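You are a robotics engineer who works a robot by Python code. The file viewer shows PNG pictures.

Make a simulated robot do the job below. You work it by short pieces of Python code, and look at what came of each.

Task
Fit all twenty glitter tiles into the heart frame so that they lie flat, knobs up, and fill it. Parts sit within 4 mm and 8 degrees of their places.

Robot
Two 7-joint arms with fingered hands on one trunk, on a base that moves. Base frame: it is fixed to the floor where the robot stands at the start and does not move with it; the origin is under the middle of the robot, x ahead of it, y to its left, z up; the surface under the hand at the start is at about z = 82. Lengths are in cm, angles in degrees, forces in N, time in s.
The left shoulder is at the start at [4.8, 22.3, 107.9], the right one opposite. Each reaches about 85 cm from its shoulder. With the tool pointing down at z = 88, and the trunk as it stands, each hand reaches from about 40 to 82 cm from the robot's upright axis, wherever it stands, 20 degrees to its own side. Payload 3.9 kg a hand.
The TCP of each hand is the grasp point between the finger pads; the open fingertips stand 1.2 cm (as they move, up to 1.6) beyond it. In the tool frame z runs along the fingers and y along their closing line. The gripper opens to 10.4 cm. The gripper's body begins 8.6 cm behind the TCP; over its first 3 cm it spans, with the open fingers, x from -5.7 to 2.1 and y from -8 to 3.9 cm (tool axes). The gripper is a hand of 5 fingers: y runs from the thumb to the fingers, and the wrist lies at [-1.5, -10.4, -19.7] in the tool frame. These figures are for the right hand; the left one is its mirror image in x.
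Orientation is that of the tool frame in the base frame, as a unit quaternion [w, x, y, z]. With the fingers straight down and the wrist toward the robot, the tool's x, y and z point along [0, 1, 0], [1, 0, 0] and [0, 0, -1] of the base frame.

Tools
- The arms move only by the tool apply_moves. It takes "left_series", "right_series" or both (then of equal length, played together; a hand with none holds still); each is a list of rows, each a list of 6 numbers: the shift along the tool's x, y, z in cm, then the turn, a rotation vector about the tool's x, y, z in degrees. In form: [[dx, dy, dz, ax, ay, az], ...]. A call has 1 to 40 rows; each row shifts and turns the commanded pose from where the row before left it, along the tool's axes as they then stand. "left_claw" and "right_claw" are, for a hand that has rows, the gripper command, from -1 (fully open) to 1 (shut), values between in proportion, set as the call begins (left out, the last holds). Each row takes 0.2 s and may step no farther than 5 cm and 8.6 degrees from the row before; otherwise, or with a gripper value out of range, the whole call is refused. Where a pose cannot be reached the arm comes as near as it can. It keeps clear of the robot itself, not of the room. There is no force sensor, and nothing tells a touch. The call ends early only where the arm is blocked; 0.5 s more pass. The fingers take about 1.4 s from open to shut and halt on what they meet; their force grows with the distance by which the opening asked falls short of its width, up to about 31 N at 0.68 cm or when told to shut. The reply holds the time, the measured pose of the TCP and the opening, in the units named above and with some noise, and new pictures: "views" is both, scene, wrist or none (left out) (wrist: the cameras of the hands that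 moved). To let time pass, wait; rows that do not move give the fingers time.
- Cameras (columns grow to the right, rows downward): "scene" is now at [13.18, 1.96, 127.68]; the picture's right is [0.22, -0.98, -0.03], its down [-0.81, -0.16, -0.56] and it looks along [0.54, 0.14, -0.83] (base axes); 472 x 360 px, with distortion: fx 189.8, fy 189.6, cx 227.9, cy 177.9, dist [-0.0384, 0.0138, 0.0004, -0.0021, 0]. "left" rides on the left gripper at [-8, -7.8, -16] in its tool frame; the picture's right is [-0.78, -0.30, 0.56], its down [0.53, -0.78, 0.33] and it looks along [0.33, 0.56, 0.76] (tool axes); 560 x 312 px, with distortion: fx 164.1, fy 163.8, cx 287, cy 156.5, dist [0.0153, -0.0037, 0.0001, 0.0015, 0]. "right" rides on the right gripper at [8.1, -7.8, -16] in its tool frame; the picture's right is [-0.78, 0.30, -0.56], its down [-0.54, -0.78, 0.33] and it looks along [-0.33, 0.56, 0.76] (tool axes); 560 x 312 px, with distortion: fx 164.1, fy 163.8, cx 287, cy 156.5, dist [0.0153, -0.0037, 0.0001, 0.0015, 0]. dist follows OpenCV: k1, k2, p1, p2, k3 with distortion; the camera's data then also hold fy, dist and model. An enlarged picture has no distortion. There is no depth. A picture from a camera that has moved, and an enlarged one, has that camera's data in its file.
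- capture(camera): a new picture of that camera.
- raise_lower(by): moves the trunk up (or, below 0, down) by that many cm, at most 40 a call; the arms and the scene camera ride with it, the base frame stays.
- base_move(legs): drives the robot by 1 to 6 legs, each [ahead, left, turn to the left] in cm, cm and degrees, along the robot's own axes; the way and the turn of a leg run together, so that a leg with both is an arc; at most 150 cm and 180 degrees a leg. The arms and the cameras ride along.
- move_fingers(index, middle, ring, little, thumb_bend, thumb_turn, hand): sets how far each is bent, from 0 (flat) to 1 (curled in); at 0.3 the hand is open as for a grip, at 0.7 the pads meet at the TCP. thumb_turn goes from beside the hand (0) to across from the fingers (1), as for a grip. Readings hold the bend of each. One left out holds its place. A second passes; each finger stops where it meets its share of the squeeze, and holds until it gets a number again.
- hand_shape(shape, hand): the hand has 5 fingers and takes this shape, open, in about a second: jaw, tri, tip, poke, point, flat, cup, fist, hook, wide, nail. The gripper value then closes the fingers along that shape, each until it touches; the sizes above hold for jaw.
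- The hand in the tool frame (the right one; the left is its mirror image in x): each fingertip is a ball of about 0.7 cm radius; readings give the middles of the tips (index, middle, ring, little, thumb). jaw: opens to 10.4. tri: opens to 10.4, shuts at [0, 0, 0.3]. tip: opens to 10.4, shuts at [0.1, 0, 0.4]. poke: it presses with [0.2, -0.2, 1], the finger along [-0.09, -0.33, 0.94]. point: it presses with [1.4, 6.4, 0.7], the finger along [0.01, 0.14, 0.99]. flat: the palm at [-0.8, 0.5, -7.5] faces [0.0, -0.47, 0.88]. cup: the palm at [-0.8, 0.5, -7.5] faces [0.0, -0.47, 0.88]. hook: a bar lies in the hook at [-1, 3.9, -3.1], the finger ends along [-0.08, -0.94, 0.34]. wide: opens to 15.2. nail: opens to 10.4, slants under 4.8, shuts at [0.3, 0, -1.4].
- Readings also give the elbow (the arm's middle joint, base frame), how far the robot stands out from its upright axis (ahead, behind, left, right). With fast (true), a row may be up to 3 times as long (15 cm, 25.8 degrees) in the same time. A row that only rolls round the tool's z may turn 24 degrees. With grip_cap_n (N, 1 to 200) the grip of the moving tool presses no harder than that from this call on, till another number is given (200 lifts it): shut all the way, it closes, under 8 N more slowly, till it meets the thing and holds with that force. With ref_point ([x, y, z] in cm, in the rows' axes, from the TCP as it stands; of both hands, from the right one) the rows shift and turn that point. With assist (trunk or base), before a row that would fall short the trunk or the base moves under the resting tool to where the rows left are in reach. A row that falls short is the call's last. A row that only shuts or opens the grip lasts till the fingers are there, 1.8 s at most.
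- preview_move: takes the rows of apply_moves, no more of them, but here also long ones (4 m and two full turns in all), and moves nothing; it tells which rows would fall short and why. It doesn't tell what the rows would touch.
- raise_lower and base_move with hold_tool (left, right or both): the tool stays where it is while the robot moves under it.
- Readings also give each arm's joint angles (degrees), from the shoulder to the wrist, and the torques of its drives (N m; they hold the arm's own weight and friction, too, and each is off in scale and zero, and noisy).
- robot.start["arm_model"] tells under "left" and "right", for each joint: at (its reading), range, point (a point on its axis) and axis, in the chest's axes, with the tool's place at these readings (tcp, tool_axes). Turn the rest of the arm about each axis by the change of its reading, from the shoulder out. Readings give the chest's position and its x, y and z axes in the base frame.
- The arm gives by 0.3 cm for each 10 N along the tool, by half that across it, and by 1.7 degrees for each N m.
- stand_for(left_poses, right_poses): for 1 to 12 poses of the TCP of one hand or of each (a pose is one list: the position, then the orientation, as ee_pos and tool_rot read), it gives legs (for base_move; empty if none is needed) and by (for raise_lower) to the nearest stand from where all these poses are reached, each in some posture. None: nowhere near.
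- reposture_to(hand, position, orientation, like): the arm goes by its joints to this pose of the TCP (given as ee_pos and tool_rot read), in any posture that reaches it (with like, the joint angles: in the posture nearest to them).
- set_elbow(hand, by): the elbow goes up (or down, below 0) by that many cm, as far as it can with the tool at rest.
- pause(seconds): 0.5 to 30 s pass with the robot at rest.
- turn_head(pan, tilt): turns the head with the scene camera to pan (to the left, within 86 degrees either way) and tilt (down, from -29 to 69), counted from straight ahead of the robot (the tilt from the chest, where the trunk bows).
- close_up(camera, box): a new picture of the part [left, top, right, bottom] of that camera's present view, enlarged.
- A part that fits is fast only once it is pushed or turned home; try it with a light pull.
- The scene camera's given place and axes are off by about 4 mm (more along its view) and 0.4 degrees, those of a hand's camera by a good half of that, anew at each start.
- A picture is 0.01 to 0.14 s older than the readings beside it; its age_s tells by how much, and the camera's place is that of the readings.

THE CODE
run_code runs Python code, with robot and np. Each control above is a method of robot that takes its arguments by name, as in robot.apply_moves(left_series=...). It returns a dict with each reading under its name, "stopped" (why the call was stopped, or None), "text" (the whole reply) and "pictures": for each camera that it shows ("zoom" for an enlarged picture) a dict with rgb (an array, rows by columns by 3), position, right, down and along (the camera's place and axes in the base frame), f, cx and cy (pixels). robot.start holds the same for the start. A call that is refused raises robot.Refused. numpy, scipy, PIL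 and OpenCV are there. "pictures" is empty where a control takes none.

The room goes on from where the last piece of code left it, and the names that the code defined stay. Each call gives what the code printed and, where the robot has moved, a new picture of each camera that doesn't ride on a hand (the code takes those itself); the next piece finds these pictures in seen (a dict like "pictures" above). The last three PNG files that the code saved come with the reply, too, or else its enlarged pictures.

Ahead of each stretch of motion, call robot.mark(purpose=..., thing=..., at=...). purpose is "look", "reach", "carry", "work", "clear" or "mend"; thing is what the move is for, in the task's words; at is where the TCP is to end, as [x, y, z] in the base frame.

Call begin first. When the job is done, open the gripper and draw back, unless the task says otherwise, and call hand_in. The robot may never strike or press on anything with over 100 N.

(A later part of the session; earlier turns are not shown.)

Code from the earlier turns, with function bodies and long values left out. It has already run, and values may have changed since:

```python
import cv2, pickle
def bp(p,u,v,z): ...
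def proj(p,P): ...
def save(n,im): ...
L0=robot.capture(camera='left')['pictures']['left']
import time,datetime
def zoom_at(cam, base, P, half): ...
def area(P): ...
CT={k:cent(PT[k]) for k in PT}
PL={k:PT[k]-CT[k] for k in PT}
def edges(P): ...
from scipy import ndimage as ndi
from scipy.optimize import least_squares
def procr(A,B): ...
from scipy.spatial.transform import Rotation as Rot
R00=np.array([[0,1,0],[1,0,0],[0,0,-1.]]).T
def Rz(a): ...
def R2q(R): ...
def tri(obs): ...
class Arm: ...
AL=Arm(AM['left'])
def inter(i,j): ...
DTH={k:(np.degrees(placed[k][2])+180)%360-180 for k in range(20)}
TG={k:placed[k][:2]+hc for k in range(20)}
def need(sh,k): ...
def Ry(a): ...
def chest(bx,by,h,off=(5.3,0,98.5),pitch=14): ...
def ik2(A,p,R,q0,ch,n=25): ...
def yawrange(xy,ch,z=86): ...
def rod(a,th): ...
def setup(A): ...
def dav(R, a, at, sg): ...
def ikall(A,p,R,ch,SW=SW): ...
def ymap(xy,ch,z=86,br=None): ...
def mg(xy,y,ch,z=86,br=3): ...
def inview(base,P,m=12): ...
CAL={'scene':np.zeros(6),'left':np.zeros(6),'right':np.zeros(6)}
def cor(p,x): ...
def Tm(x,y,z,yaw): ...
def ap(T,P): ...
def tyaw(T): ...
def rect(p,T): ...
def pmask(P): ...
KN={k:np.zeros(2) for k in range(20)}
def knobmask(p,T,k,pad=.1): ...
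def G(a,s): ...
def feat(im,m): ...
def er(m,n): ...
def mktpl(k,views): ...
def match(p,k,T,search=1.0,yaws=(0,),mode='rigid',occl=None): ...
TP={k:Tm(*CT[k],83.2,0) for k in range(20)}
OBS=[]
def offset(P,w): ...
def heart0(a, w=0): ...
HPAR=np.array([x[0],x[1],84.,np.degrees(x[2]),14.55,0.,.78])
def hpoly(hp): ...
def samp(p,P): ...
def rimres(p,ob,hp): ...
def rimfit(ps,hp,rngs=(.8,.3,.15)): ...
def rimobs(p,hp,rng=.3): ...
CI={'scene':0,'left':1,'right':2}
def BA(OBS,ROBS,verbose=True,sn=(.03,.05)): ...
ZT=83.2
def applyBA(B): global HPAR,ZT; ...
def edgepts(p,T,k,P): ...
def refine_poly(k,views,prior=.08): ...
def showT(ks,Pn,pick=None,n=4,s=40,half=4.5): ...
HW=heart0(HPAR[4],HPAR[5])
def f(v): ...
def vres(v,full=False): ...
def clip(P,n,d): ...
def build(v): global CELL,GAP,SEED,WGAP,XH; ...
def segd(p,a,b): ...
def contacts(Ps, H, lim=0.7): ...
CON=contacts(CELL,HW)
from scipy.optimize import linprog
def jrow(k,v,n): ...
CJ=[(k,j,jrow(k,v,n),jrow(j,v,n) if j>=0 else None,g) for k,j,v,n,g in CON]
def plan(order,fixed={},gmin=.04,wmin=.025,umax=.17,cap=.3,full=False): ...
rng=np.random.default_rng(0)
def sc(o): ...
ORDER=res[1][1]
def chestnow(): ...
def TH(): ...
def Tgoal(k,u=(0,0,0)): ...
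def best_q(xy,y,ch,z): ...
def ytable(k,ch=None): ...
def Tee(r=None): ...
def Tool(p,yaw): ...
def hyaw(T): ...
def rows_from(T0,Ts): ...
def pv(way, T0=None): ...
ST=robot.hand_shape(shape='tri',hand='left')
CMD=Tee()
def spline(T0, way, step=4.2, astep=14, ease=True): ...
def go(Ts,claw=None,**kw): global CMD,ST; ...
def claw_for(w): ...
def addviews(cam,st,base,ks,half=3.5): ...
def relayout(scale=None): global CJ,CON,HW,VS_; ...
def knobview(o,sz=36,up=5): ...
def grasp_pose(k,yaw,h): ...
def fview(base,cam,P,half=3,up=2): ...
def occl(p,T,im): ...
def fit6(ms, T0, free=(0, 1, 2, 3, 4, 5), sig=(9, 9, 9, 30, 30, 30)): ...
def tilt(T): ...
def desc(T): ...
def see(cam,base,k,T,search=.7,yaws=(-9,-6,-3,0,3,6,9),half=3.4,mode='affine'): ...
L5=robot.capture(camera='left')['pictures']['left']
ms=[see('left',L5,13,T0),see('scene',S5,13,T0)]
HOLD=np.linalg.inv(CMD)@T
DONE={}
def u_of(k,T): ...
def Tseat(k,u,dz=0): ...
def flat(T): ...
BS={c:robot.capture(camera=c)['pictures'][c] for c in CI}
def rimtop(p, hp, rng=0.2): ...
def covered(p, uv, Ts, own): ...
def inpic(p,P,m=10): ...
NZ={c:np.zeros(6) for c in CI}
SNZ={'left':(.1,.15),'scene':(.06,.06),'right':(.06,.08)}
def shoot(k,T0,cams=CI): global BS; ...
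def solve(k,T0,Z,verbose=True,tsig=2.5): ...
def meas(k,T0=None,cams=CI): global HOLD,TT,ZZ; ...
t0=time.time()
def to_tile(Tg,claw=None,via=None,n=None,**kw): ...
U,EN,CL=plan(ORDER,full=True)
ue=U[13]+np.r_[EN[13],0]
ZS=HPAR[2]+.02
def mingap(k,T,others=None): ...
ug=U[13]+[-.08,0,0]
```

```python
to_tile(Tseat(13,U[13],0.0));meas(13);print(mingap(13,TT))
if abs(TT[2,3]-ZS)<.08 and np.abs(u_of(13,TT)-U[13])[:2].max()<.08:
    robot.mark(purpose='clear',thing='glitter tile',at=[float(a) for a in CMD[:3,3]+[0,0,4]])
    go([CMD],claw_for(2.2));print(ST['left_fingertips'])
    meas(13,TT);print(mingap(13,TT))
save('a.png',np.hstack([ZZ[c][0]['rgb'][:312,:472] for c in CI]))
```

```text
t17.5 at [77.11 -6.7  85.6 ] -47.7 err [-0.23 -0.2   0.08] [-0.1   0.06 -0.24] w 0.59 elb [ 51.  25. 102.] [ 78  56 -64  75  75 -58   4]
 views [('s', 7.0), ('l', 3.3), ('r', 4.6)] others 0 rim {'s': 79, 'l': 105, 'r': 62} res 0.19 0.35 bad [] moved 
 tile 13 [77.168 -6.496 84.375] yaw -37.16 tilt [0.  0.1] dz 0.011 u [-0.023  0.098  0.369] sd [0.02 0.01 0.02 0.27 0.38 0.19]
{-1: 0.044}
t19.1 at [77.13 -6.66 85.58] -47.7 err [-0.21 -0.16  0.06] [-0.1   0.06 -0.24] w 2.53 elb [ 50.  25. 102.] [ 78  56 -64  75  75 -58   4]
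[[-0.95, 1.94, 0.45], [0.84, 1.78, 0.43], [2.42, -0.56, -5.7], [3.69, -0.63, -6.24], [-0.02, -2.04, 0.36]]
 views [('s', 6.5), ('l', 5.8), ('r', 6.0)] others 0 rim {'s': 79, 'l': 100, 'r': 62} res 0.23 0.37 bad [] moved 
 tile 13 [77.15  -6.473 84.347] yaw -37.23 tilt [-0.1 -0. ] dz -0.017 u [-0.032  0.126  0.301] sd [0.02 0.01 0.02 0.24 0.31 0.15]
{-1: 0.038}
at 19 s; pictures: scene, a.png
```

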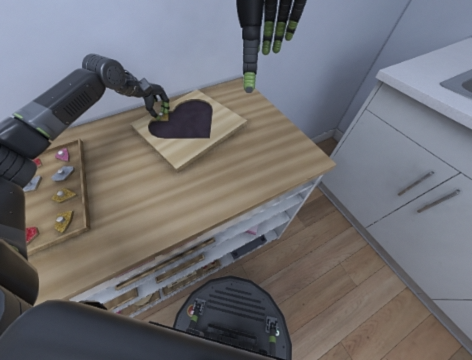

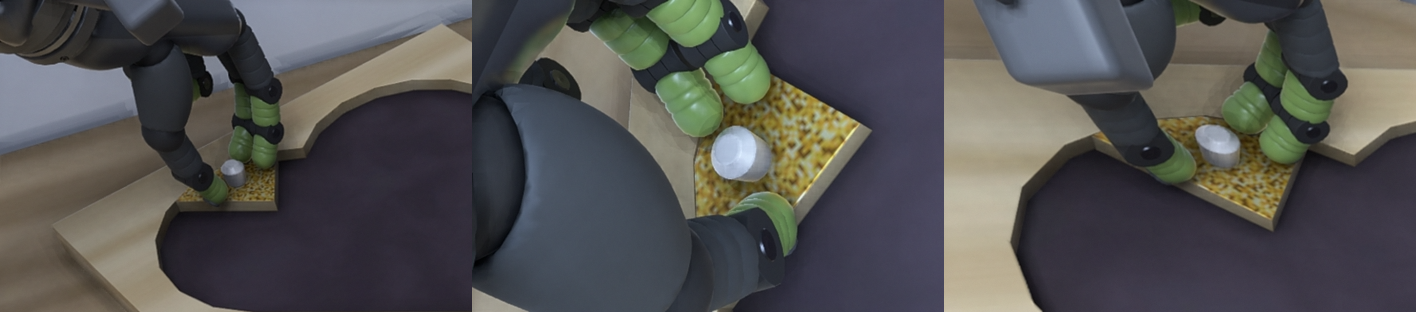

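```python
ZS=HPAR[2]+.003
DONE[13]=Tm(*TT[:2,3],ZS,tyaw(TT))
def Tcam(p):
    T=np.eye(4);T[:3,:3]=Rot.from_matrix(np.stack([p['right'],p['down'],p['along']],1)).as_matrix();T[:3,3]=p['position'];return T
Ms=[np.linalg.inv(Tee(r))@Tcam(p) for r,p in((robot.start,L0),(ST,BS['left']))];print([m[:3,3].round(2) for m in Ms]);MOUNT=Ms[0]
# knob in the tool frame while held (picture L5)
c,m=(lambda z:(cor(z,'left'),None))(L5)
SW3=np.arange(40,150,7.5)
def mg2(xy,y,ch,z=85.5):
    p=np.r_[xy,z];R=Rz(y)@R00
    d=np.linalg.norm(p+R@AL.woff-ch[0]-ch[1]@AL.sh)
    if d>62: return -50
    r=ikall(AL,p,R,ch,SW3)
    if r is None: return -50
    Q,M,el=r;ok=el[:,2]>98
    m=np.where(Q[[1,3],:,0]>30,M[[1,3]],-30)[:,ok]
    return min(m.max(),(63-d)*8) if ok.any() else -40
def fclear(k,y):
    c=Tgoal(k)[:2,3];F=np.array([[-.92,2.05],[.92,2.05],[0,-2.2]])@(Rz(y)@R00)[:2,:2].T+c
    return min([np.linalg.norm(F-T[:2,3],axis=1).min()-1.45 for j,T in DONE.items() if j!=k]+[3])
def ytable(k,ch=None,thr=5):
    ch=ch or chestnow()
    print(k,CT[k].round(1),TG[k].round(1),round(DTH[k]),' '.join(f'{y}>{(y+DTH[k]+180)%360-180:.0f}:{a:.0f}/{b:.0f}/{fclear(k,y+DTH[k]):.1f}' for y in range(-170,171,10) for a,b in [(mg2(CT[k],y,ch),mg2(TG[k],y+DTH[k],ch))] if min(a,b)>thr))
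for k in ORDER[1:]: ytable(k)
```

```text
[array([ -7.96,  -7.79, -15.87]), array([ -8.08,  -7.91, -15.76])]
17 [46.9 42.6] [70.7 -2.5] 96 -170>-74:10/58/3.0 -160>-64:13/60/3.0 -150>-54:17/60/3.0 -140>-44:22/58/3.0 -130>-34:21/54/3.0 -120>-24:23/53/3.0 -110>-14:22/47/3.0 -100>-4:20/40/3.0 -90>6:17/38/3.0 -80>16:14/31/3.0 -70>26:12/30/3.0 -60>36:9/25/3.0 -50>46:6/23/3.0 120>-144:18/14/3.0 130>-134:13/23/3.0 140>-124:7/29/3.0
7 [63.4 43.7] [74.1 -4.8] -21 -100>-121:13/9/1.9 -90>-111:21/22/1.5 -80>-101:26/37/1.1 -70>-91:31/47/0.7 -60>-81:36/53/0.4 -50>-71:33/58/0.1 -40>-61:30/60/-0.2 -30>-51:28/61/-0.2 -20>-41:26/59/-0.1 -10>-31:24/55/0.2 0>-21:24/54/0.0 10>-11:24/48/-0.2 20>-1:24/41/-0.2 30>9:26/39/-0.0 40>19:28/33/0.2 50>29:31/31/0.6 60>39:34/26/1.0 70>49:35/25/1.4 80>59:34/21/1.8 90>69:29/20/2.1 100>79:24/16/2.0 110>89:14/14/1.7 120>99:11/9/1.3
19 [48.1 25.2] [ 79.7 -13.7] 155 -170>-15:22/54/3.0 -160>-5:25/48/3.0 -150>5:29/45/3.0 -140>15:28/40/3.0 -130>25:31/35/3.0 -120>35:31/23/3.0 -110>45:28/10/3.0 160>-45:10/49/3.0 170>-35:12/56/3.0
0 [70.5 61.6] [ 76.1 -11. ] -21 10>-11:11/48/2.8 20>-1:21/44/2.4 30>9:28/39/2.0 40>19:33/35/1.6 50>29:35/31/1.3 60>39:34/29/1.1 70>49:30/25/1.0 80>59:23/23/1.0 90>69:14/10/1.2
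12 [55.1 43.1] [ 81.1 -18.7] -160 100>-60:29/10/3.0 110>-50:28/20/3.0 120>-40:22/27/3.0 130>-30:18/31/3.0 140>-20:12/33/3.0 150>-10:7/31/3.0
14 [56.3 25.8] [69.7 -6.3] -121 -160>79:10/15/3.0 -150>89:14/13/3.0 -140>99:22/11/3.0 -130>109:27/7/3.0 -30>-151:22/9/3.0 -20>-141:21/19/3.0 -10>-131:22/28/3.0 0>-121:21/34/3.0 10>-111:19/38/3.0 20>-101:19/45/3.0 30>-91:18/51/3.0 40>-81:19/56/3.0 50>-71:21/59/3.0 60>-61:21/60/3.0 70>-51:16/59/3.0 80>-41:6/56/3.0
1 [71.  52.9] [ 62.3 -16. ] -158 -20>-178:21/11/3.0 -10>-168:35/17/3.0 0>-158:40/23/3.0 10>-148:38/28/3.0 20>-138:38/33/3.0 30>-128:39/38/3.0 40>-118:40/44/3.0 50>-108:42/50/3.0 60>-98:44/55/3.0 70>-88:46/59/3.0 80>-78:40/60/3.0 90>-68:30/57/3.0 100>-58:23/53/3.0 110>-48:22/51/3.0
5 [62.2 61. ] [ 77.3 -22.1] 28 -20>8:15/30/3.0 -10>18:29/20/3.0
9 [64.6 26.3] [ 71.9 -10.8] -48 -70>-118:42/20/3.0 -60>-108:39/34/3.0 -50>-98:37/46/3.0 -40>-88:35/52/3.0 -30>-78:34/57/3.0 -20>-68:34/60/3.0 -10>-58:34/61/3.0 0>-48:36/59/3.0 10>-38:36/55/3.0 20>-28:35/54/3.0 30>-18:36/49/3.0 40>-8:37/42/3.0 50>2:31/40/3.0 60>12:19/33/3.0 70>22:9/32/3.0 90>42:5/26/3.0
16 [46.2 51.2] [ 72.8 -22.4] -54 -40>-94:7/15/3.0 70>16:5/35/3.0 80>26:8/31/3.0 90>36:11/22/3.0 100>46:14/8/3.0
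4 [72.9 26.9] [66.2 -6.7] -125 -60>175:38/8/3.0 -50>-175:46/12/3.0 -40>-165:48/15/3.0 -30>-155:47/19/3.0 -20>-145:47/24/3.0 -10>-135:47/30/3.0 0>-125:47/36/3.0 10>-115:49/39/3.0 20>-105:50/46/3.0 30>-95:44/52/3.0 40>-85:10/56/3.0 50>-75:26/59/3.0 60>-65:20/57/3.0 70>-55:20/53/3.0 80>-45:15/50/3.0 90>-35:15/48/3.0 100>-25:11/46/3.0 110>-15:12/42/3.0 120>-5:9/39/3.0 130>5:9/33/3.0 140>15:6/30/3.0
10 [53.9 60.4] [ 64.3 -18.6] -82 -50>-132:9/34/3.0 -40>-122:22/39/3.0 -30>-112:23/46/3.0 -20>-102:20/52/3.0 -10>-92:17/57/3.0 0>-82:16/60/3.0 10>-72:15/61/3.0 20>-62:14/59/3.0 30>-52:15/55/3.0 40>-42:15/53/3.0 50>-32:15/49/3.0 60>-22:16/43/3.0 70>-12:18/40/3.0 80>-2:20/35/3.0 90>8:23/32/3.0 100>18:26/29/3.0 110>28:29/26/3.0 120>38:31/23/3.0 130>48:33/22/3.0 140>58:29/17/3.0 150>68:20/17/3.0 160>78:15/13/3.0 170>88:8/10/3.0
3 [72.2 35.6] [ 68.  -10.8] -18 -80>-98:17/50/3.0 -60>-78:39/59/3.0 -50>-68:43/60/3.0 -40>-58:45/60/3.0 -30>-48:43/57/3.0 -20>-38:42/54/3.0 -10>-28:41/51/3.0 0>-18:41/44/3.0 10>-8:41/42/3.0 20>2:43/35/3.0 30>12:45/33/3.0 40>22:45/28/3.0 50>32:43/26/3.0 60>42:32/23/3.0 80>62:16/19/3.0 90>72:16/15/3.0 100>82:12/15/3.0 110>92:12/11/3.0 120>102:9/8/3.0
2 [71.7 44.2] [ 64.3 -11.6] -64 -50>-114:22/43/3.0 -40>-104:36/49/3.0 -30>-94:43/55/3.0 -20>-84:41/58/3.0 -10>-74:39/59/3.0 0>-64:38/56/3.0 10>-54:38/52/3.0 20>-44:38/50/3.0 30>-34:40/48/3.0 40>-24:42/45/3.0 50>-14:44/41/3.0 60>-4:44/36/3.0 70>6:38/32/3.0 80>16:28/28/3.0 100>36:14/23/3.0 110>46:14/20/3.0 120>56:13/20/3.0 130>66:12/17/3.0
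15 [45.7 59.8] [ 77.3 -17. ] 34 -80>-46:12/56/3.0 -70>-36:18/58/3.0 -60>-26:22/54/3.0 -50>-16:17/51/3.0 -40>-6:14/46/3.0 -30>4:10/43/3.0 -20>14:8/37/3.0 -10>24:5/35/3.0
18 [47.4 33.8] [ 73.4 -15.4] -113 30>-83:6/48/3.0 60>-53:11/61/3.0 70>-43:13/58/3.0 80>-33:15/54/3.0 90>-23:18/52/3.0 100>-13:16/46/3.0 110>-3:9/44/3.0 160>47:6/24/3.0 170>57:12/22/3.0
8 [64. 35.] [ 71.4 -18.7] 34 -130>-96:7/35/3.0 -110>-76:20/59/3.0 -100>-66:24/61/3.0 -90>-56:30/60/3.0 -80>-46:35/58/3.0 -70>-36:39/54/3.0 -60>-26:36/52/3.0 -50>-16:33/45/3.0 -40>-6:31/43/3.0 -30>4:29/37/3.0 -20>14:28/35/3.0 -10>24:27/30/3.0 0>34:28/28/3.0 10>44:29/23/3.0 20>54:30/21/3.0 30>64:33/10/3.0
11 [54.5 51.8] [ 68.  -20.3] 105 -120>-15:6/44/3.0 -110>-5:9/39/3.0 -100>5:12/37/3.0 -90>15:16/31/3.0 -80>25:21/30/3.0 -70>35:26/25/3.0 -60>45:26/24/3.0 -50>55:22/19/3.0 -40>65:19/17/3.0 130>-125:27/12/3.0 140>-115:23/27/3.0 150>-105:19/41/3.0 160>-95:12/53/3.0 170>-85:9/58/3.0
6 [62.8 52.3] [ 68.  -15.1] 34 -60>-26:11/49/3.0 -50>-16:25/43/3.0 -40>-6:34/40/3.0 -30>4:31/34/3.0 -20>14:28/32/3.0 -10>24:26/28/3.0 0>34:24/26/3.0 10>44:23/22/3.0 20>54:23/21/3.0 30>64:24/17/3.0 40>74:25/16/3.0 50>84:27/11/3.0
at 19 s; pictures: none, as the robot has not moved
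```

```python
KTOOL=np.array([.03,-.05,1.22])   # where the tile's middle should be in the tool frame before closing
def place_cmd(k,y,dz=1.15):
    Tg=Tseat(k,U[k]+np.r_[EN[k],0],dz);return Tg
def replan():
    global U,EN,CL
    fx={j:u_of(j,T) for j,T in DONE.items()}
    o=[j for j in ORDER if j in DONE]+[j for j in ORDER if j not in DONE]
    for gm,wm in((.04,.025),(.025,.015),(.01,.005),(-.01,-.01),(-.04,-.03)):
        r=plan(o,fx,gmin=gm,wmin=wm,full=True)
        if r is not None: break
    U,EN,CL=r;print('plan gm',gm,' '.join(f'{j}:{CL[j]:.2f}' for j in o if j not in DONE))
def check(k,y):
    p=CMD[:3,3];y0=hyaw(CMD);y2=y+DTH[k]+WRAP.get(k,0)
    return pv([([p[0],p[1],89.5],y0),([*CT[k],89.5],y),([*CT[k],84.7],y),([*CT[k],90],y),([*TG[k],90],y2),([*TG[k],85.5],y2)],CMD)
WRAP={}
def spline(T0,way,step=4.2,y0=None):
    P=np.array([np.r_[T0[:3,3],hyaw(T0) if y0 is None else y0]]+[np.r_[p,y] for p,y in way],float)
    P[0,3]+=360*np.round((P[1,3]-P[0,3])/360)
    for _ in range(4):
        if len(P)>2:
            Q=[P[0]]
            for i in range(1,len(P)-1):
                for nb in(P[i-1],P[i+1]):
                    L=np.linalg.norm((nb-P[i])[:3]);Q.append(P[i]+(nb-P[i])*min(.25,2.0/max(L,1e-6)))
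            P=np.array(Q+[P[-1]])
    d=np.diff(P,axis=0);s=np.r_[0,np.cumsum(np.maximum(np.maximum(np.linalg.norm(d[:,:3],axis=1)/step,np.abs(d[:,2])/2.2),np.abs(d[:,3])/8.0)+1e-9)];S=s[-1]
    n=1
    while True:
        w=np.minimum(np.minimum(np.arange(1,n+1)*.4,np.arange(n,0,-1)*.33),1)
        if w.sum()>=S: break
        n+=1
    u=np.cumsum(w)/w.sum()*S;Q=np.stack([np.interp(u,s,P[:,i]) for i in range(4)],1)
    # any small lean of the start pose fades out along the way
    lean=Rot.from_matrix((Rz(hyaw(T0))@R00).T@T0[:3,:3]).as_rotvec();Ts=[]
    for q,f in zip(Q,u/S):
        T=Tool(q[:3],q[3]);T[:3,:3]=T[:3,:3]@Rot.from_rotvec(lean*np.clip(1.3-1.6*f,0,1)).as_matrix();Ts.append(T)
    return Ts
def reach(k,y):
    global KY
    KY=y;p=CMD[:3,3];y0=hyaw(CMD);g=np.r_[ap(TP[k],KN[k])[:2],ZT+2.8]
    robot.mark(purpose='reach',thing='glitter tile',at=[float(g[0]),float(g[1]),84.7])
    return go(spline(CMD,[([p[0],p[1],90],y0),([g[0],g[1],90],y),(g,y)]))
def look_tile(k):
    # the tile as the hand camera sees it, in the tool frame
    global LB
    LB=robot.capture(camera='left')['pictures']['left'];c,m=see('left',LB,k,TP[k],.9,(-3,0,3))
    T=fit6([(c,m)],TP[k],(0,1,5))[0];T6,e,sd=fit6([(c,m)],TP[k],(0,1,2,5))
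    W=Tcam(LB)@np.linalg.inv(MOUNT);rel=np.linalg.inv(W)@T
    print(' seen',round(float(m['area']),1),round(m['ncc'],2),'shift',(T[:3,3]-TP[k][:3,3]).round(2),round(tyaw(T)-tyaw(TP[k]),2),'free z',(T6[2,3]-ZT).round(2),sd[2].round(2),'in tool',ap(rel,KN[k]).round(2),'cam-cmd',(W[:3,3]-CMD[:3,3]).round(2))
    save('a.png',m['p']['rgb']);return rel,c,m
replan();print(check(17,-130))
if 'every' in check(17,-130):
    reach(17,-130);rel,c,m=look_tile(17)
```

```text
plan gm 0.04 17:0.30 7:0.14 19:0.30 0:0.29 12:0.19 14:0.30 1:0.30 5:0.26 9:0.30 16:0.30 4:0.21 10:0.29 3:0.30 2:0.14 15:0.17 18:0.30 8:0.30 11:0.17 6:0.14
every row is in reach
t24.2 at [46.87 42.5  86.41] -130.2 err [ 0.03 -0.03  0.13] [-0.11  0.04 -0.24] w 2.45 elb [ 25.  46. 114.] [  75  121  -86   85  130 -100 -134]
 seen 9.6 0.98 shift [0.17 0.1  0.  ] -0.09 free z -0.0 0.04 in tool [ 0.26 -0.15  2.95] cam-cmd [-0.13  0.16  0.15]
at 24 s; pictures: scene, a.png
```

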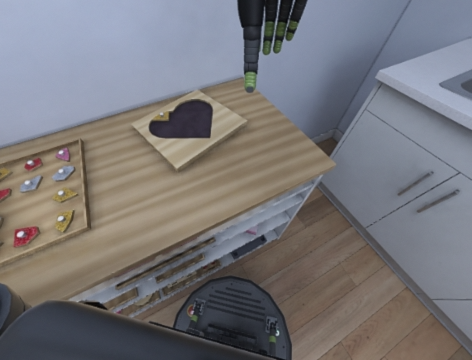

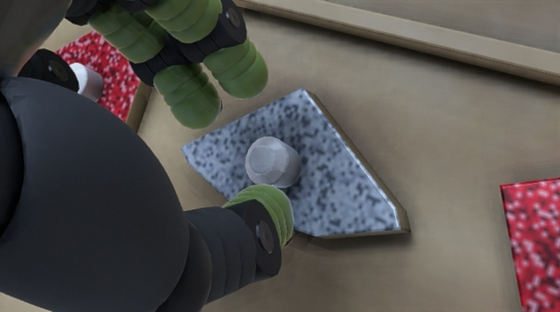

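```python
W5=Tcam(L5)@np.linalg.inv(MOUNT);Th=fit6(ms[:1],Tm(55.52,34.69,86.05,1.2))[0];print('held 13 in tool',ap(np.linalg.inv(W5)@Th,KN[13]).round(2))
TAKEN={13}
def look_tile(k):
    global LB
    LB=robot.capture(camera='left')['pictures']['left'];b=cor(LB,'left');obs=[]
    for j in sorted(set(range(20))-TAKEN,key=lambda j:np.linalg.norm(CT[j]-CT[k])):
        if len(obs)>=5 or not inview(b,TP[j][:3,3],10): continue
        uv=proj(b,TP[j][:3,3])
        if j!=k and uv[0]<285 and uv[1]>120 and uv[1]<250+(285-uv[0]): continue
        c,m=see('left',b,j,TP[j],.9,(-3,0,3))
        if m and m['area']>3 and m['ncc']>.75: obs.append((j,m))
    assert obs[0][0]==k
    def f(v):
        r=[(proj(cor(m['p'],CAL['left']+v[:6]),ap(TP[j]@(Tm(v[6],v[7],0,v[8]) if j==k else np.eye(4)),m['loc']))-m['uv']).ravel()/(.3 if j==k else .5) for j,m in obs]
        return np.concatenate(r+[v[:6]/np.repeat([.12,.15],3),v[6:]/[.05,.05,.5]])
    s=least_squares(f,np.zeros(9),loss='soft_l1');v=s.x;sd=np.sqrt(np.diag(np.linalg.inv(s.jac.T@s.jac)))
    T=TP[k]@Tm(v[6],v[7],0,v[8])
    rel=MOUNT@np.linalg.inv(Tcam(LB))@Tcam(cor(LB,'left'))@np.linalg.inv(Tcam(cor(LB,CAL['left']+v[:6])))@T
    print(' seen',[(j,round(float(m['area']))) for j,m in obs],'res',s.fun[:-9].std().round(2),'nz',v.round(2),'in tool',ap(rel,KN[k]).round(2))
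    return rel,obs
def grasp(k,rel,force=12):
    global HOLD
    d=ap(rel,KN[k])-KTOOL;C=CMD.copy();C[:3,3]+=CMD[:3,:3]@d;Tt=CMD@rel
    mid=C.copy();mid[2,3]=C[2,3]+.9;mid2=C.copy();mid2[2,3]+=.3
    go([mid,mid2,C],claw_for(2.7))
    go([CMD],1.0,grip_cap_n=force);TAKEN.add(k)
    HOLD=np.linalg.inv(CMD)@Tt;return inhand(k)
def inhand(k):
    global HOLD,LB
    LB=robot.capture(camera='left')['pictures']['left'];W=Tcam(LB)@np.linalg.inv(MOUNT);T0=W@HOLD
    c,m=see('left',cor(LB,'left'),k,T0,.8,(-12,-9,-6,-3,0,3,6,9,12));c=cor(m['p'],'left')
    T,e,sd=fit6([(c,m)],T0,sig=(1,1,.1,2,2,20));HOLD=np.linalg.inv(W)@T
    print(' in hand',ap(HOLD,KN[k]).round(2),'turned',round(tyaw(T)-tyaw(T0),1),'tilt',tilt(T).round(1),'area',round(float(m['area']),1),round(m['ncc'],2),'tips',np.array(ST['left_fingertips'])[[0,1,4]].round(1).tolist())
    save('a.png',m['p']['rgb']);return m['ncc']>.75 and .3<ST['left_grip_width']<1.1
def see(cam,base,k,T,search=.7,yaws=(-9,-6,-3,0,3,6,9),half=3.4,mode='affine'):
    p=zoom_at(cam,base,T[:3,3],half);c=cor(p,cam);m=match(c,k,T,search,yaws,mode=mode,occl=occl)
    if m: m.update(p=p,cam=cam)
    return c,m
rel,obs=look_tile(17)
```

```text
held 13 in tool [0.24 0.   1.17]
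 seen [(17, 10), (12, 13), (16, 11), (15, 9)] res 0.26 nz [-0.07 -0.16  0.05  0.05  0.15 -0.11  0.    0.01 -0.06] in tool [ 0.27 -0.14  2.98]
at 24 s; pictures: 348_zoom.png, 349_zoom.png, 350_zoom.png
```

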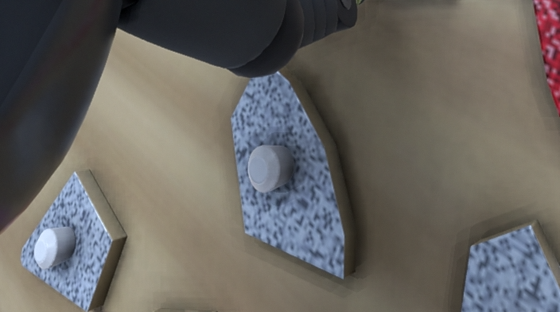

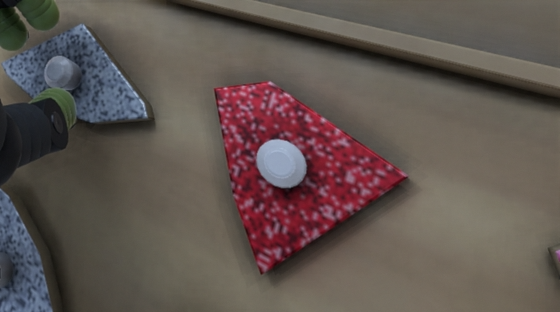

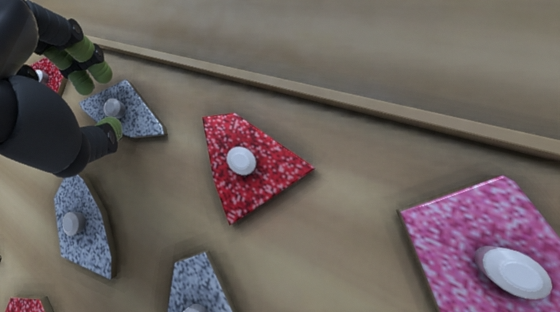

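```python
KTOOL=np.array([.22,.02,1.25])
XV={k:[] for k in range(20)}
def keep(obs):
    # better pictures of tray tiles sharpen their templates
    def f(v): return np.concatenate([(proj(cor(m['p'],CAL['left']+v),ap(TP[j],m['loc']))-m['uv']).ravel()/.5 for j,m in obs]+[v/np.repeat([.12,.15],3)])
    v=least_squares(f,np.zeros(6),loss='soft_l1').x
    for j,m in obs:
        pc=cor(m['p'],CAL['left']+v);x=procr(m['loc'],bp(pc,m['uv'][:,0],m['uv'][:,1],ZT)[:,:2]);T=Tm(x[0],x[1],ZT,np.degrees(x[2]))
        if m['area']>.6*area(PL[j])*.7 and np.linalg.norm(T[:2,3]-TP[j][:2,3])<.12 and j!=obs[0][0]:
            XV[j].append((pc,T))
            mktpl(j,[(o['pc'],o['Tv']) for o in OBS if o['k']==j and o['area']>.8*max(q['area'] for q in OBS if q['k']==j)]+XV[j])
keep(obs)
print(grasp(17,rel))
```

```text
t25.3 at [46.96 42.48 84.65] -130.2 err [-0.02 -0.14  0.1 ] [-0.11  0.04 -0.24] w 2.83 elb [ 26.  46. 114.] [  75  120  -90   84  130  -98 -135]
t26.9 at [46.94 42.49 84.64] -130.2 err [-0.04 -0.13  0.09] [-0.11  0.04 -0.24] w 0.83 elb [ 26.  46. 114.] [  75  120  -90   84  130  -98 -135]
 in hand [ 0.18 -0.26  1.22] turned -0.0 tilt [0.4 0.1] area 5.2 0.94 tips [[-0.9, 0.8, 0.4], [0.9, 0.9, 0.2], [0.0, -1.5, 0.2]]
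True
at 27 s; pictures: scene, a.png
```

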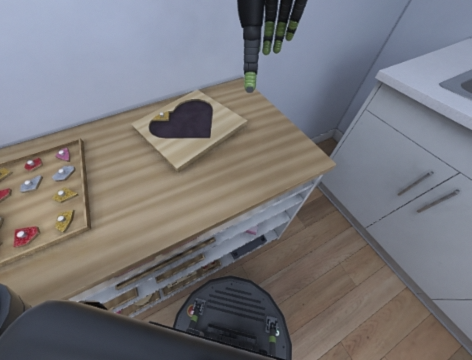

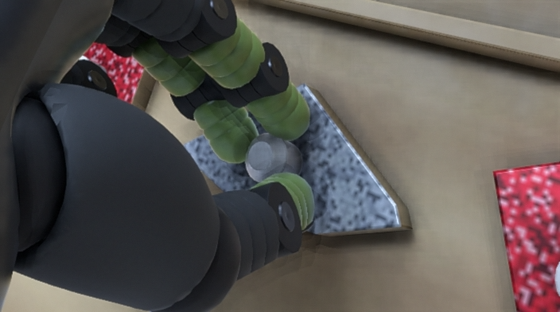

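```python
OFFH=np.zeros(3);HIST=[]
def carry(k,dz=1.2):
    global HOLD
    Tg=Tseat(k,U[k]+np.r_[EN[k],0],dz);Tn=CMD@HOLD
    C=Tg@np.linalg.inv(flat(Tn))@CMD;p1=C[:3,3]-OFFH;p0=CMD[:3,3]
    y2=KY+DTH[k]+WRAP.get(k,0);y1=y2+(hyaw(C)-y2+180)%360-180
    robot.mark(purpose='carry',thing='glitter tile',at=[float(p1[0]),float(p1[1]),float(p1[2]-dz)])
    if not go(spline(CMD,[([p0[0],p0[1],90.5],KY),([p1[0],p1[1],90.5],y1),(p1,y1)],y0=KY)): return
    T0=CMD@HOLD;T0[:3,3]+=OFFH;meas(k,T0);HIST.append((k,'hover',CMD.copy(),TT.copy(),Tee()))
    print(' vs expected',(TT[:3,3]-T0[:3,3]).round(2),round(tyaw(TT)-tyaw(T0),1),'gaps',mingap(k,TT));pics()
def pics(): save('a.png',np.hstack([ZZ[c][0]['rgb'][:312,:520] for c in ZZ if ZZ[c]]))
def step(k,u,dz,via=None,**kw):
    Tg=Tseat(k,u,dz);T0=TT.copy();to_tile(Tg,via=via,**kw);meas(k);HIST.append((k,'step',CMD.copy(),TT.copy(),Tee()))
    print(' asked',(Tg[:3,3]-T0[:3,3]).round(2),'miss',(TT[:3,3]-Tg[:3,3]).round(2),round(tyaw(TT)-tyaw(Tg),2),'gaps',mingap(k,TT));pics()
carry(17);print(U[17],EN[17])
```

```text
t31.7 at [70.78 -3.37 86.83] -34.1 err [-0.29 -0.17  0.06] [ 0.21 -0.15 -0.43] w 0.62 elb [ 48.  30. 102.] [ 68  64 -54  98  60 -69  32]
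 views [('s', 3.4), ('l', 5.0), ('r', 4.5)] others 3 rim {'s': 75, 'l': 125, 'r': 60} res 0.25 0.26 bad [] moved 
 tile 17 [70.725 -3.071 85.495] yaw 98.45 tilt [ 0.1 -0.2] dz 1.148 u [-0.2   -0.52   2.222] sd [0.01 0.02 0.02 0.27 0.45 0.14]
 vs expected [-0.2  -0.18 -0.05] 1.9 gaps {-1: 0.456}
[-0.02619646  0.02667394  0.00525785] [ 0.08134104 -0.45      ]
at 32 s; pictures: scene, a.png
```

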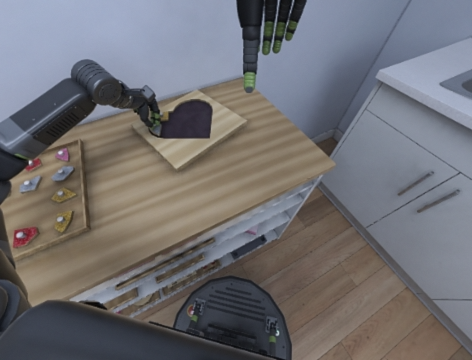

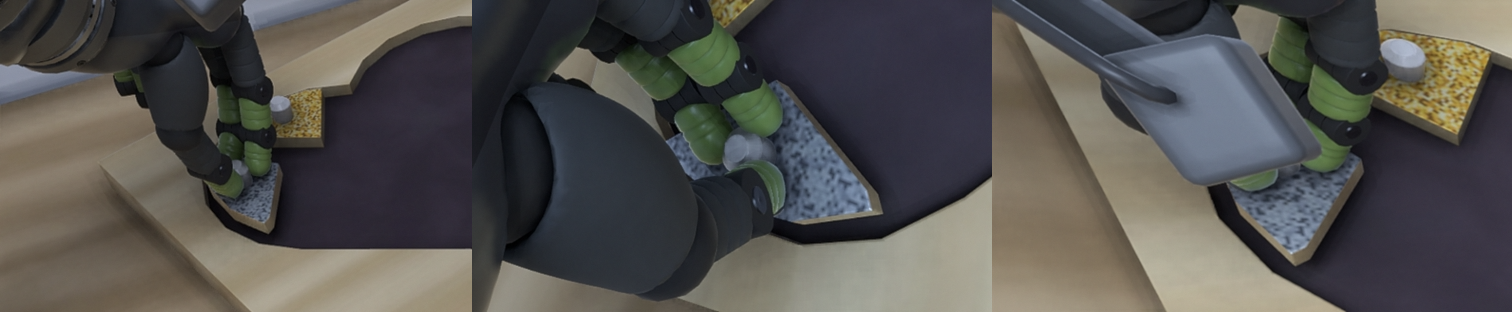

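```python
OFFH=np.array([-.15,-.15,-.05])
k=17;ue=U[k]+np.r_[EN[k],0]
step(k,ue,.15,via=[Tseat(k,ue,1.0)])
if TT[2,3]-ZS<.35:
    step(k,U[k],0.0)
```

```text
t32.9 at [71.19 -3.15 85.7 ] -35.6 err [-0.08 -0.12 -0.07] [ 0.26  0.04 -0.04] w 0.62 elb [ 48.  30. 101.] [ 67  64 -54  97  60 -67  30]
 views [('s', 3.3), ('l', 5.0), ('r', 3.9)] others 3 rim {'s': 70, 'l': 121, 'r': 64} res 0.26 0.32 bad [] moved 
 tile 17 [70.991 -2.807 84.539] yaw 96.94 tilt [ 0.1 -0.2] dz 0.192 u [ 0.144 -0.37   0.712] sd [0.01 0.02 0.02 0.28 0.49 0.14]
 asked [ 0.2   0.18 -1.  ] miss [0.06 0.08 0.04] 0.41 gaps {-1: 0.179}
t33.8 at [70.78 -2.94 85.48] -36.1 err [-0.18 -0.22 -0.1 ] [ 0.39 -0.14 -0.14] w 0.62 elb [ 47.  30. 101.] [ 66  65 -54  98  60 -66  30]
 views [('s', 3.3), ('l', 4.9), ('r', 4.7)] others 3 rim {'s': 70, 'l': 122, 'r': 62} res 0.22 0.34 bad [] moved 
 tile 17 [70.619 -2.535 84.359] yaw 96.54 tilt [-0.2  0.3] dz 0.012 u [-0.104  0.018  0.31 ] sd [0.01 0.02 0.02 0.26 0.45 0.13]
 asked [-0.3   0.31 -0.19] miss [-0.07 -0.04  0.01] 0.01 gaps {-1: 0.015}
at 34 s; pictures: scene, a.png
```

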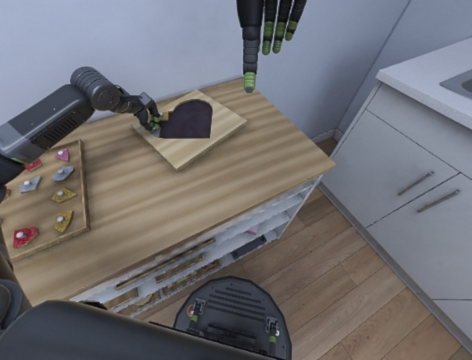

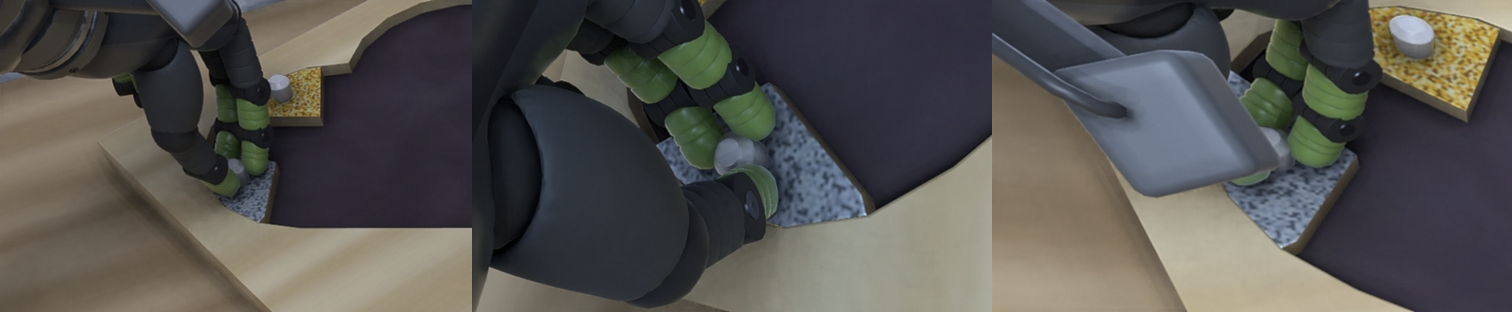

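```python
def release(k,w=1.75):
    robot.mark(purpose='clear',thing='glitter tile',at=[float(CMD[0,3]),float(CMD[1,3]),90.])
    T0=TT.copy();go([CMD],claw_for(w));meas(k,TT);print(' release moved',(TT[:3,3]-T0[:3,3]).round(2),round(tyaw(TT)-tyaw(T0),2),'gaps',mingap(k,TT));pics()
    if abs(TT[2,3]-ZS)<.07 and np.abs(tilt(TT)).max()<1.6:
        # with the height known, place it again from the pictures
        lk=solve.last;obs=[(cor(z,CAL[c]+lk['nz'][c]),m) for c,z,j,m in lk['TO'] if j==k]
        DONE[k]=fit6(obs,Tm(*TT[:2,3],ZS,tyaw(TT)),(0,1,5))[0];replan();return True
    print('NOT FLAT?');return False
release(17);ytable(7);print(U[7],EN[7])
```

```text
t35.4 at [70.78 -2.92 85.49] -36.1 err [-0.18 -0.2  -0.09] [ 0.39 -0.14 -0.14] w 1.84 elb [ 47.  30. 101.] [ 66  65 -54  98  60 -66  30]
 views [('s', 4.1), ('l', 6.5), ('r', 5.3)] others 3 rim {'s': 70, 'l': 122, 'r': 62} res 0.24 0.33 bad [] moved 
 tile 17 [70.61  -2.591 84.345] yaw 95.65 tilt [0.  0.1] dz -0.002 u [-0.134 -0.031 -0.579] sd [0.01 0.02 0.02 0.18 0.38 0.09]
 release moved [-0.01 -0.06 -0.01] -0.89 gaps {-1: 0.017}
plan gm 0.04 7:0.12 19:0.30 0:0.30 12:0.20 14:0.30 1:0.30 5:0.25 9:0.30 16:0.30 4:0.21 10:0.30 3:0.30 2:0.10 15:0.17 18:0.30 8:0.30 11:0.17 6:0.11
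7 [63.4 43.7] [74.1 -4.8] -21 -90>-111:21/21/1.5 -80>-101:26/35/1.1 -70>-91:31/47/0.7 -60>-81:37/53/0.4 -50>-71:33/58/0.1 -40>-61:30/60/-0.2 -30>-51:28/61/-0.2 -20>-41:26/59/-0.1 -10>-31:25/55/0.2 0>-21:24/54/0.0 10>-11:24/48/-0.2 20>-1:25/42/-0.2 30>9:26/39/-0.0 40>19:29/33/0.2 50>29:31/32/0.6 60>39:34/26/1.0 70>49:35/26/1.4 80>59:34/21/1.8 90>69:29/20/2.0 100>79:24/16/1.6 110>89:15/14/1.2
[-0.05758198  0.08472302 -0.00981757] [-0.45       -0.34655996]
at 35 s; pictures: scene, a.png
```

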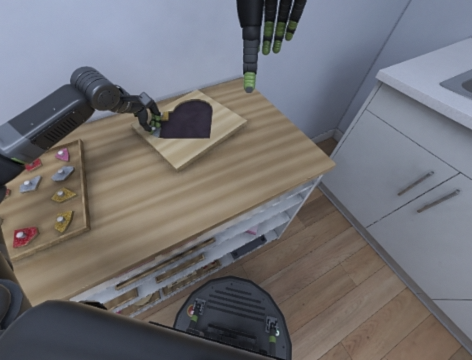

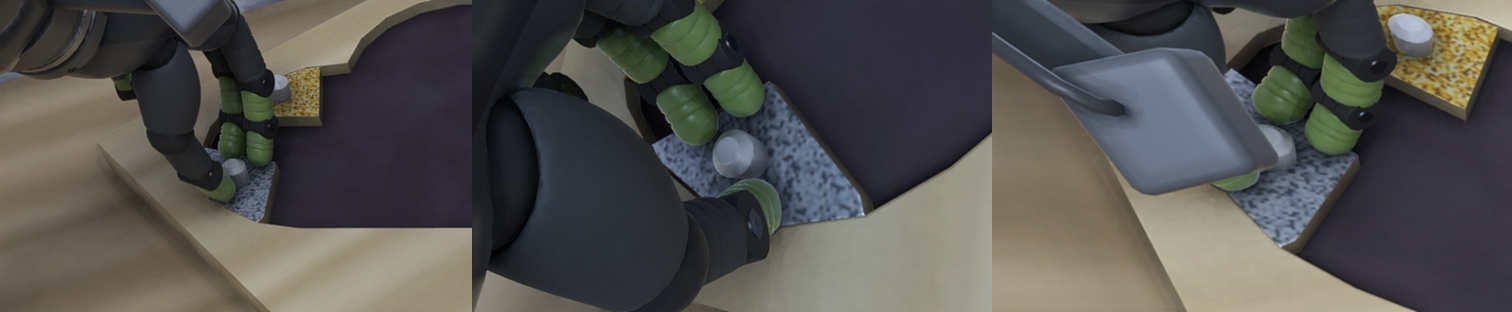

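```python
EB=.9
def relink():
    global CON,CJ
    CON=contacts(CELL,HW,1.2);CJ=[(k,j,jrow(k,v,n),jrow(j,v,n) if j>=0 else None,g) for k,j,v,n,g in CON]
relink();print(len(CON),min(c[4] for c in CON))
def plan(order,fixed={},gmin=.04,wmin=.025,umax=.17,cap=.3,full=False):
    pos={k:i for i,k in enumerate(order)};N=60+40+20+1+60+40;A=[];b=[]
    def add(d,rhs):
        r=np.zeros(N)
        for s,v in d: r[s:s+len(v)]+=v
        A.append(r);b.append(rhs)
    for k,j,Jk,Jj,g in CJ:
        if k in fixed and (j<0 or j in fixed): continue
        base=[(3*k,Jk)]+([(3*j,-Jj)] if j>=0 else [])
        if g<.6: add(base,g-(gmin if j>=0 else wmin))
        l=k if j<0 or pos[k]>pos[j] else j
        add(base+[(60+2*l,Jk[:2] if l==k else -Jj[:2]),(100+l,[1])],g)
    for k in range(20):
        if k in fixed: continue
        add([(120,[1]),(100+k,[-1])],0)
        for a in range(3): add([(3*k+a,[1]),(121+3*k+a,[-1])],0);add([(3*k+a,[-1]),(121+3*k+a,[-1])],0)
        for a in range(2): add([(60+2*k+a,[1]),(181+2*k+a,[-1])],0);add([(60+2*k+a,[-1]),(181+2*k+a,[-1])],0)
    c=np.zeros(N);c[100:120]=-.08;c[120]=-1;c[121:181]=np.tile([.006,.006,.06],20);c[181:]=.001
    bd=[]
    for k in range(20): bd+=[(fixed[k][a],fixed[k][a]) for a in range(3)] if k in fixed else [(-umax,umax),(-umax,umax),(-.02,.02)]
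    bd+=[(-EB,EB)]*40+[(-1,cap)]*21+[(0,None)]*100
    s=linprog(c,np.array(A),np.array(b),bounds=bd,method='highs')
    if s.x is None: return None
    return (s.x[:60].reshape(20,3),s.x[60:100].reshape(20,2),s.x[100:120]) if full else (-s.fun,s.x[100:120])
def anneal(starts,n=900,gm=.05):
    fx={j:u_of(j,T) for j,T in DONE.items()};pre=list(DONE);out=[]
    def sc(o):
        r=plan(pre+o,fx,gmin=gm);return -9 if r is None else r[0]
    for st in starts:
        o=[j for j in st if j not in DONE];c=sc(o);best=(c,o)
        for it in range(n):
            q=list(o);x=q.pop(rng.integers(len(o)));q.insert(rng.integers(len(o)),x);d=sc(q)
            if d>c-.01*(1-it/n)*rng.exponential(): o,c=q,d
            if c>best[0]: best=(c,o)
        out.append(best);print(round(best[0],3),best[1],plan(pre+best[1],fx,gmin=gm)[1][best[1]].round(2))
    return out
res=anneal([ORDER,[7,0,14,4,9,3,2,19,12,15,18,5,8,16,6,11,10,1],[7,14,4,2,1,0,9,3,6,10,11,19,18,12,15,8,16,5],[7,0,19,12,5,14,9,15,18,4,3,16,8,2,1,6,10,11]])
```

```text
263 0.05461252148535234
0.493 [7, 19, 0, 12, 14, 1, 5, 9, 16, 4, 10, 3, 2, 15, 18, 8, 11, 6] [0.19 0.3  0.3  0.3  0.3  0.3  0.3  0.3  0.3  0.3  0.3  0.3  0.09 0.15 0.3  0.3  0.16 0.13]
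0.499 [7, 12, 19, 0, 14, 9, 4, 15, 16, 3, 18, 2, 1, 5, 8, 11, 10, 6] [0.2  0.3  0.3  0.3  0.3  0.3  0.3  0.3  0.3  0.3  0.3  0.3  0.1  0.11 0.3  0.3  0.14 0.13]
0.492 [19, 1, 7, 0, 10, 11, 14, 12, 9, 15, 4, 18, 16, 5, 3, 8, 6, 2] [0.3  0.3  0.2  0.3  0.3  0.3  0.3  0.3  0.3  0.3  0.3  0.3  0.3  0.11 0.3  0.19 0.1  0.09]
0.486 [12, 7, 5, 19, 11, 14, 16, 8, 0, 4, 9, 10, 3, 1, 2, 6, 18, 15] [0.3  0.19 0.3  0.3  0.3  0.3  0.13 0.3  0.3  0.3  0.3  0.3  0.3  0.3  0.09 0.09 0.27 0.14]
at 35 s; pictures: none, as the robot has not moved
```

```python
fx={j:u_of(j,T) for j,T in DONE.items()};print(fx)
def showplan(o,fx,**kw):
    r=plan(o,fx,full=True,**kw);print(' '.join(f'{j}:{r[2][j]:.2f}' for j in o));return r
for o in ([4,1,2,7,14,3,0,9,19,12,15,5,18,16,8,10,11,6],[1,2,4,7,14,3,0,9,19,12,15,5,18,16,8,10,11,6],[7,14,4,0,9,3,1,2,19,12,15,5,18,16,8,10,11,6],[4,1,2,14,7,0,9,3,19,12,15,18,5,16,8,10,11,6]):
    showplan([13,17]+o,fx,gmin=.02,wmin=.015,umax=.2)
    r=showplan([13,17]+o,{13:fx[13]},gmin=.02,wmin=.015,umax=.2);print('   17',r[0][17].round(3),'4',r[0][4].round(3),'7',r[0][7].round(3))
```

```text
{13: array([-0.03584722,  0.11962863,  0.00473924]), 17: array([-0.13473931, -0.03043642, -0.00981757])}
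13:0.30 17:0.30 4:0.30 1:0.30 2:0.12 7:0.18 14:0.16 3:0.30 0:0.30 9:0.19 19:0.30 12:0.30 15:0.30 5:0.14 18:0.30 16:0.30 8:0.30 10:0.30 11:0.17 6:0.15
13:0.30 17:0.30 4:0.30 1:0.30 2:0.14 7:0.21 14:0.14 3:0.30 0:0.30 9:0.19 19:0.30 12:0.30 15:0.30 5:0.14 18:0.30 16:0.29 8:0.30 10:0.30 11:0.18 6:0.15
   17 [-0.063  0.028  0.005] 4 [ 0.005  0.051 -0.003] 7 [0.007 0.044 0.005]
13:0.30 17:0.30 1:0.30 2:0.30 4:0.10 7:0.18 14:0.19 3:0.30 0:0.30 9:0.21 19:0.30 12:0.30 15:0.30 5:0.15 18:0.30 16:0.30 8:0.30 10:0.30 11:0.16 6:0.12
13:0.30 17:0.30 1:0.30 2:0.30 4:0.16 7:0.19 14:0.18 3:0.30 0:0.30 9:0.20 19:0.30 12:0.30 15:0.30 5:0.16 18:0.30 16:0.30 8:0.30 10:0.30 11:0.17 6:0.16
   17 [ 0.014  0.037 -0.   ] 4 [-0.095 -0.039 -0.   ] 7 [-0.     0.056  0.   ]
13:0.30 17:0.30 7:0.20 14:0.30 4:0.30 0:0.30 9:0.30 3:0.30 1:0.30 2:0.11 19:0.30 12:0.30 15:0.30 5:0.15 18:0.30 16:0.29 8:0.30 10:0.30 11:0.17 6:0.15
13:0.30 17:0.30 7:0.21 14:0.30 4:0.30 0:0.30 9:0.30 3:0.30 1:0.30 2:0.16 19:0.30 12:0.30 15:0.30 5:0.16 18:0.30 16:0.30 8:0.30 10:0.30 11:0.17 6:0.16
   17 [-0.029  0.033 -0.   ] 4 [ 0.055  0.056 -0.   ] 7 [-0.059  0.115 -0.   ]
13:0.30 17:0.30 4:0.30 1:0.30 2:0.07 14:0.30 7:0.07 0:0.30 9:0.30 3:0.20 19:0.30 12:0.30 15:0.30 18:0.30 5:0.14 16:0.30 8:0.30 10:0.30 11:0.18 6:0.13
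13:0.30 17:0.30 4:0.30 1:0.30 2:0.10 14:0.30 7:0.10 0:0.30 9:0.30 3:0.20 19:0.30 12:0.30 15:0.30 18:0.30 5:0.14 16:0.30 8:0.30 10:0.30 11:0.18 6:0.13
   17 [-0.145  0.007  0.005] 4 [-0.058 -0.002 -0.   ] 7 [-0.     0.047  0.005]
at 35 s; pictures: none, as the robot has not moved
```

```python
ORDER=[13,17,7,14,4,0,9,3,1,2,19,12,15,5,18,16,8,10,11,6]
def replan(gms=((.025,.015),(.01,.005),(-.01,-.01),(-.04,-.03),(-.1,-.05))):
    global U,EN,CL
    fx={j:u_of(j,T) for j,T in DONE.items()}
    o=[j for j in ORDER if j in DONE]+[j for j in ORDER if j not in DONE]
    for gm,wm in gms:
        r=plan(o,fx,gmin=gm,wmin=wm,umax=.19,full=True)
        if r is not None: break
    U,EN,CL=r;print('plan gm',gm,' '.join(f'{j}:{CL[j]:.2f}' for j in o if j not in DONE))
KTOOL=np.array([.2,-.08,1.25])
def fetch(k,y):
    c=check(k,y);print(c)
    if 'every' not in c: return False
    if not reach(k,y): return False
    rel,obs=look_tile(k);keep(obs)
    if np.abs(ap(rel,KN[k])-[0,0,2.8]).max()>.8: print('odd');return False
    if not grasp(k,rel): print('grip?');return False
    carry(k);print('U',U[k].round(3),'EN',EN[k].round(2),'CL',CL[k].round(2));return True
replan();fetch(7,-70)
```

```text
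plan gm 0.025 7:0.20 14:0.30 4:0.30 0:0.30 9:0.30 3:0.30 1:0.30 2:0.11 19:0.30 12:0.30 15:0.30 5:0.15 18:0.30 16:0.29 8:0.30 10:0.30 11:0.17 6:0.14
every row is in reach
t39.8 at [63.37 43.5  86.37] -70.2 err [-0.   -0.17  0.09] [ 0.25 -0.07 -0.19] w 1.85 elb [ 32.  44. 111.] [ 72 107 -82  59 142 -78 -92]
 seen [(7, 10), (12, 15), (6, 14), (8, 9), (11, 9)] res 0.2 nz [ 0.03 -0.18 -0.1   0.01  0.06 -0.05 -0.01  0.01  0.01] in tool [ 0.31 -0.09  2.89]
t40.9 at [63.47 43.61 84.68] -70.2 err [ 0.   -0.11  0.04] [ 0.25 -0.07 -0.19] w 2.81 elb [ 33.  45. 111.] [ 73 106 -86  58 144 -76 -93]
t42.5 at [63.43 43.66 84.7 ] -70.2 err [-0.04 -0.06  0.06] [ 0.25 -0.07 -0.19] w 0.71 elb [ 33.  45. 111.] [ 73 106 -86  58 144 -77 -94]
 in hand [ 0.21 -0.02  1.28] turned 0.3 tilt [-0.3  0.2] area 6.2 0.95 tips [[-0.9, 0.8, 0.4], [0.9, 1.0, 0.4], [-0.0, -1.1, 0.2]]
t47.4 at [73.24 -5.66 86.85] -92.4 err [-0.13 -0.09 -0.02] [-0.23 -0.11 -0.42] w 0.53 elb [ 51.  23. 103.] [ 80  52 -60  62 102 -75 -53]
 views [('s', 10.0), ('l', 5.7), ('r', 7.9)] others 4 rim {'s': 74, 'l': 73, 'r': 61} res 0.25 0.21 bad [] moved 
 tile 7 [73.286 -5.754 85.488] yaw -18.12 tilt [-2.3  6.2] dz 1.141 u [-1.137 -0.624  3.507] sd [0.01 0.01 0.01 0.2  0.31 0.14]
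 vs expected [-0.16 -0.02 -0.06] 3.5 gaps {13: 0.278, 17: -0.041}
U [-0.082  0.054 -0.   ] EN [-0.9  -0.71] CL 0.2
at 47 s; pictures: scene, a.png
```

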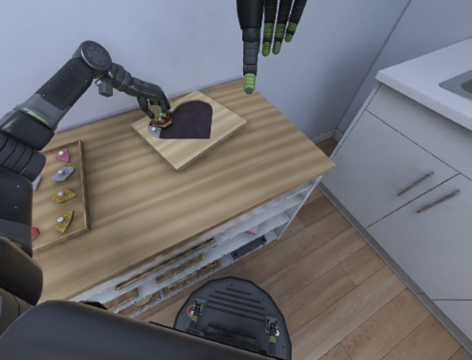

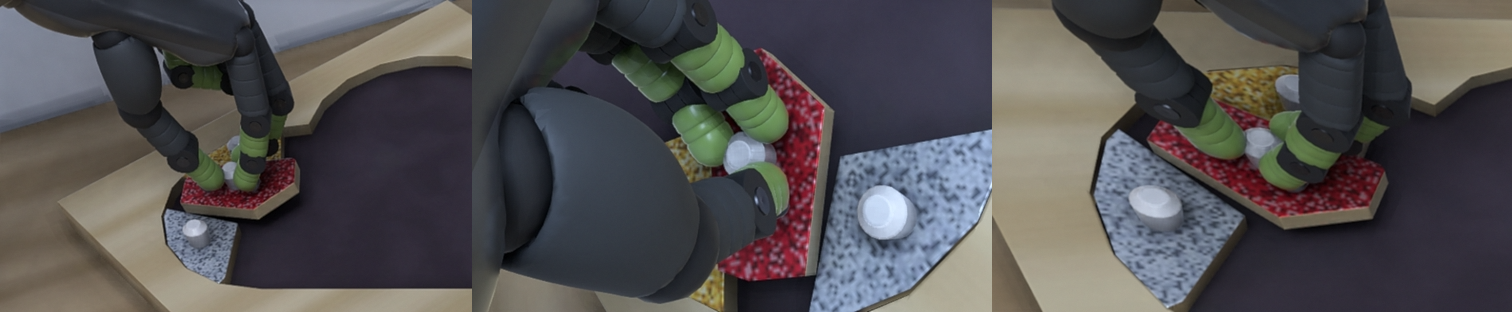

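```python
k=7;ue=U[k]+np.r_[EN[k],0]
step(k,ue,1.0);print(ST['left_fingertips'])
```

```text
t48.5 at [73.29 -5.87 86.68] -95.8 err [-0.3  -0.16 -0.06] [ 0.13  0.03 -0.32] w 0.58 elb [ 52.  20. 104.] [ 84  47 -63  54  99 -83 -55]
 views [('s', 10.5), ('l', 5.5), ('r', 8.0)] others 4 rim {'s': 75, 'l': 93, 'r': 59} res 0.35 0.31 bad [] moved 
 tile 7 [73.391 -5.8   85.377] yaw -23.43 tilt [1.2 0.1] dz 1.03 u [-1.056 -0.706 -1.804] sd [0.01 0.01 0.01 0.2  0.32 0.14]
 asked [ 0.16  0.02 -0.14] miss [-0.05 -0.07  0.03] -1.8 gaps {13: 0.116, 17: 0.232}
[[-0.93, 0.7, 0.43], [0.86, 1.01, 0.31], [2.53, -0.52, -6.63], [3.72, -0.61, -7.09], [-0.01, -1.1, 0.27]]
at 49 s; pictures: scene, a.png
```

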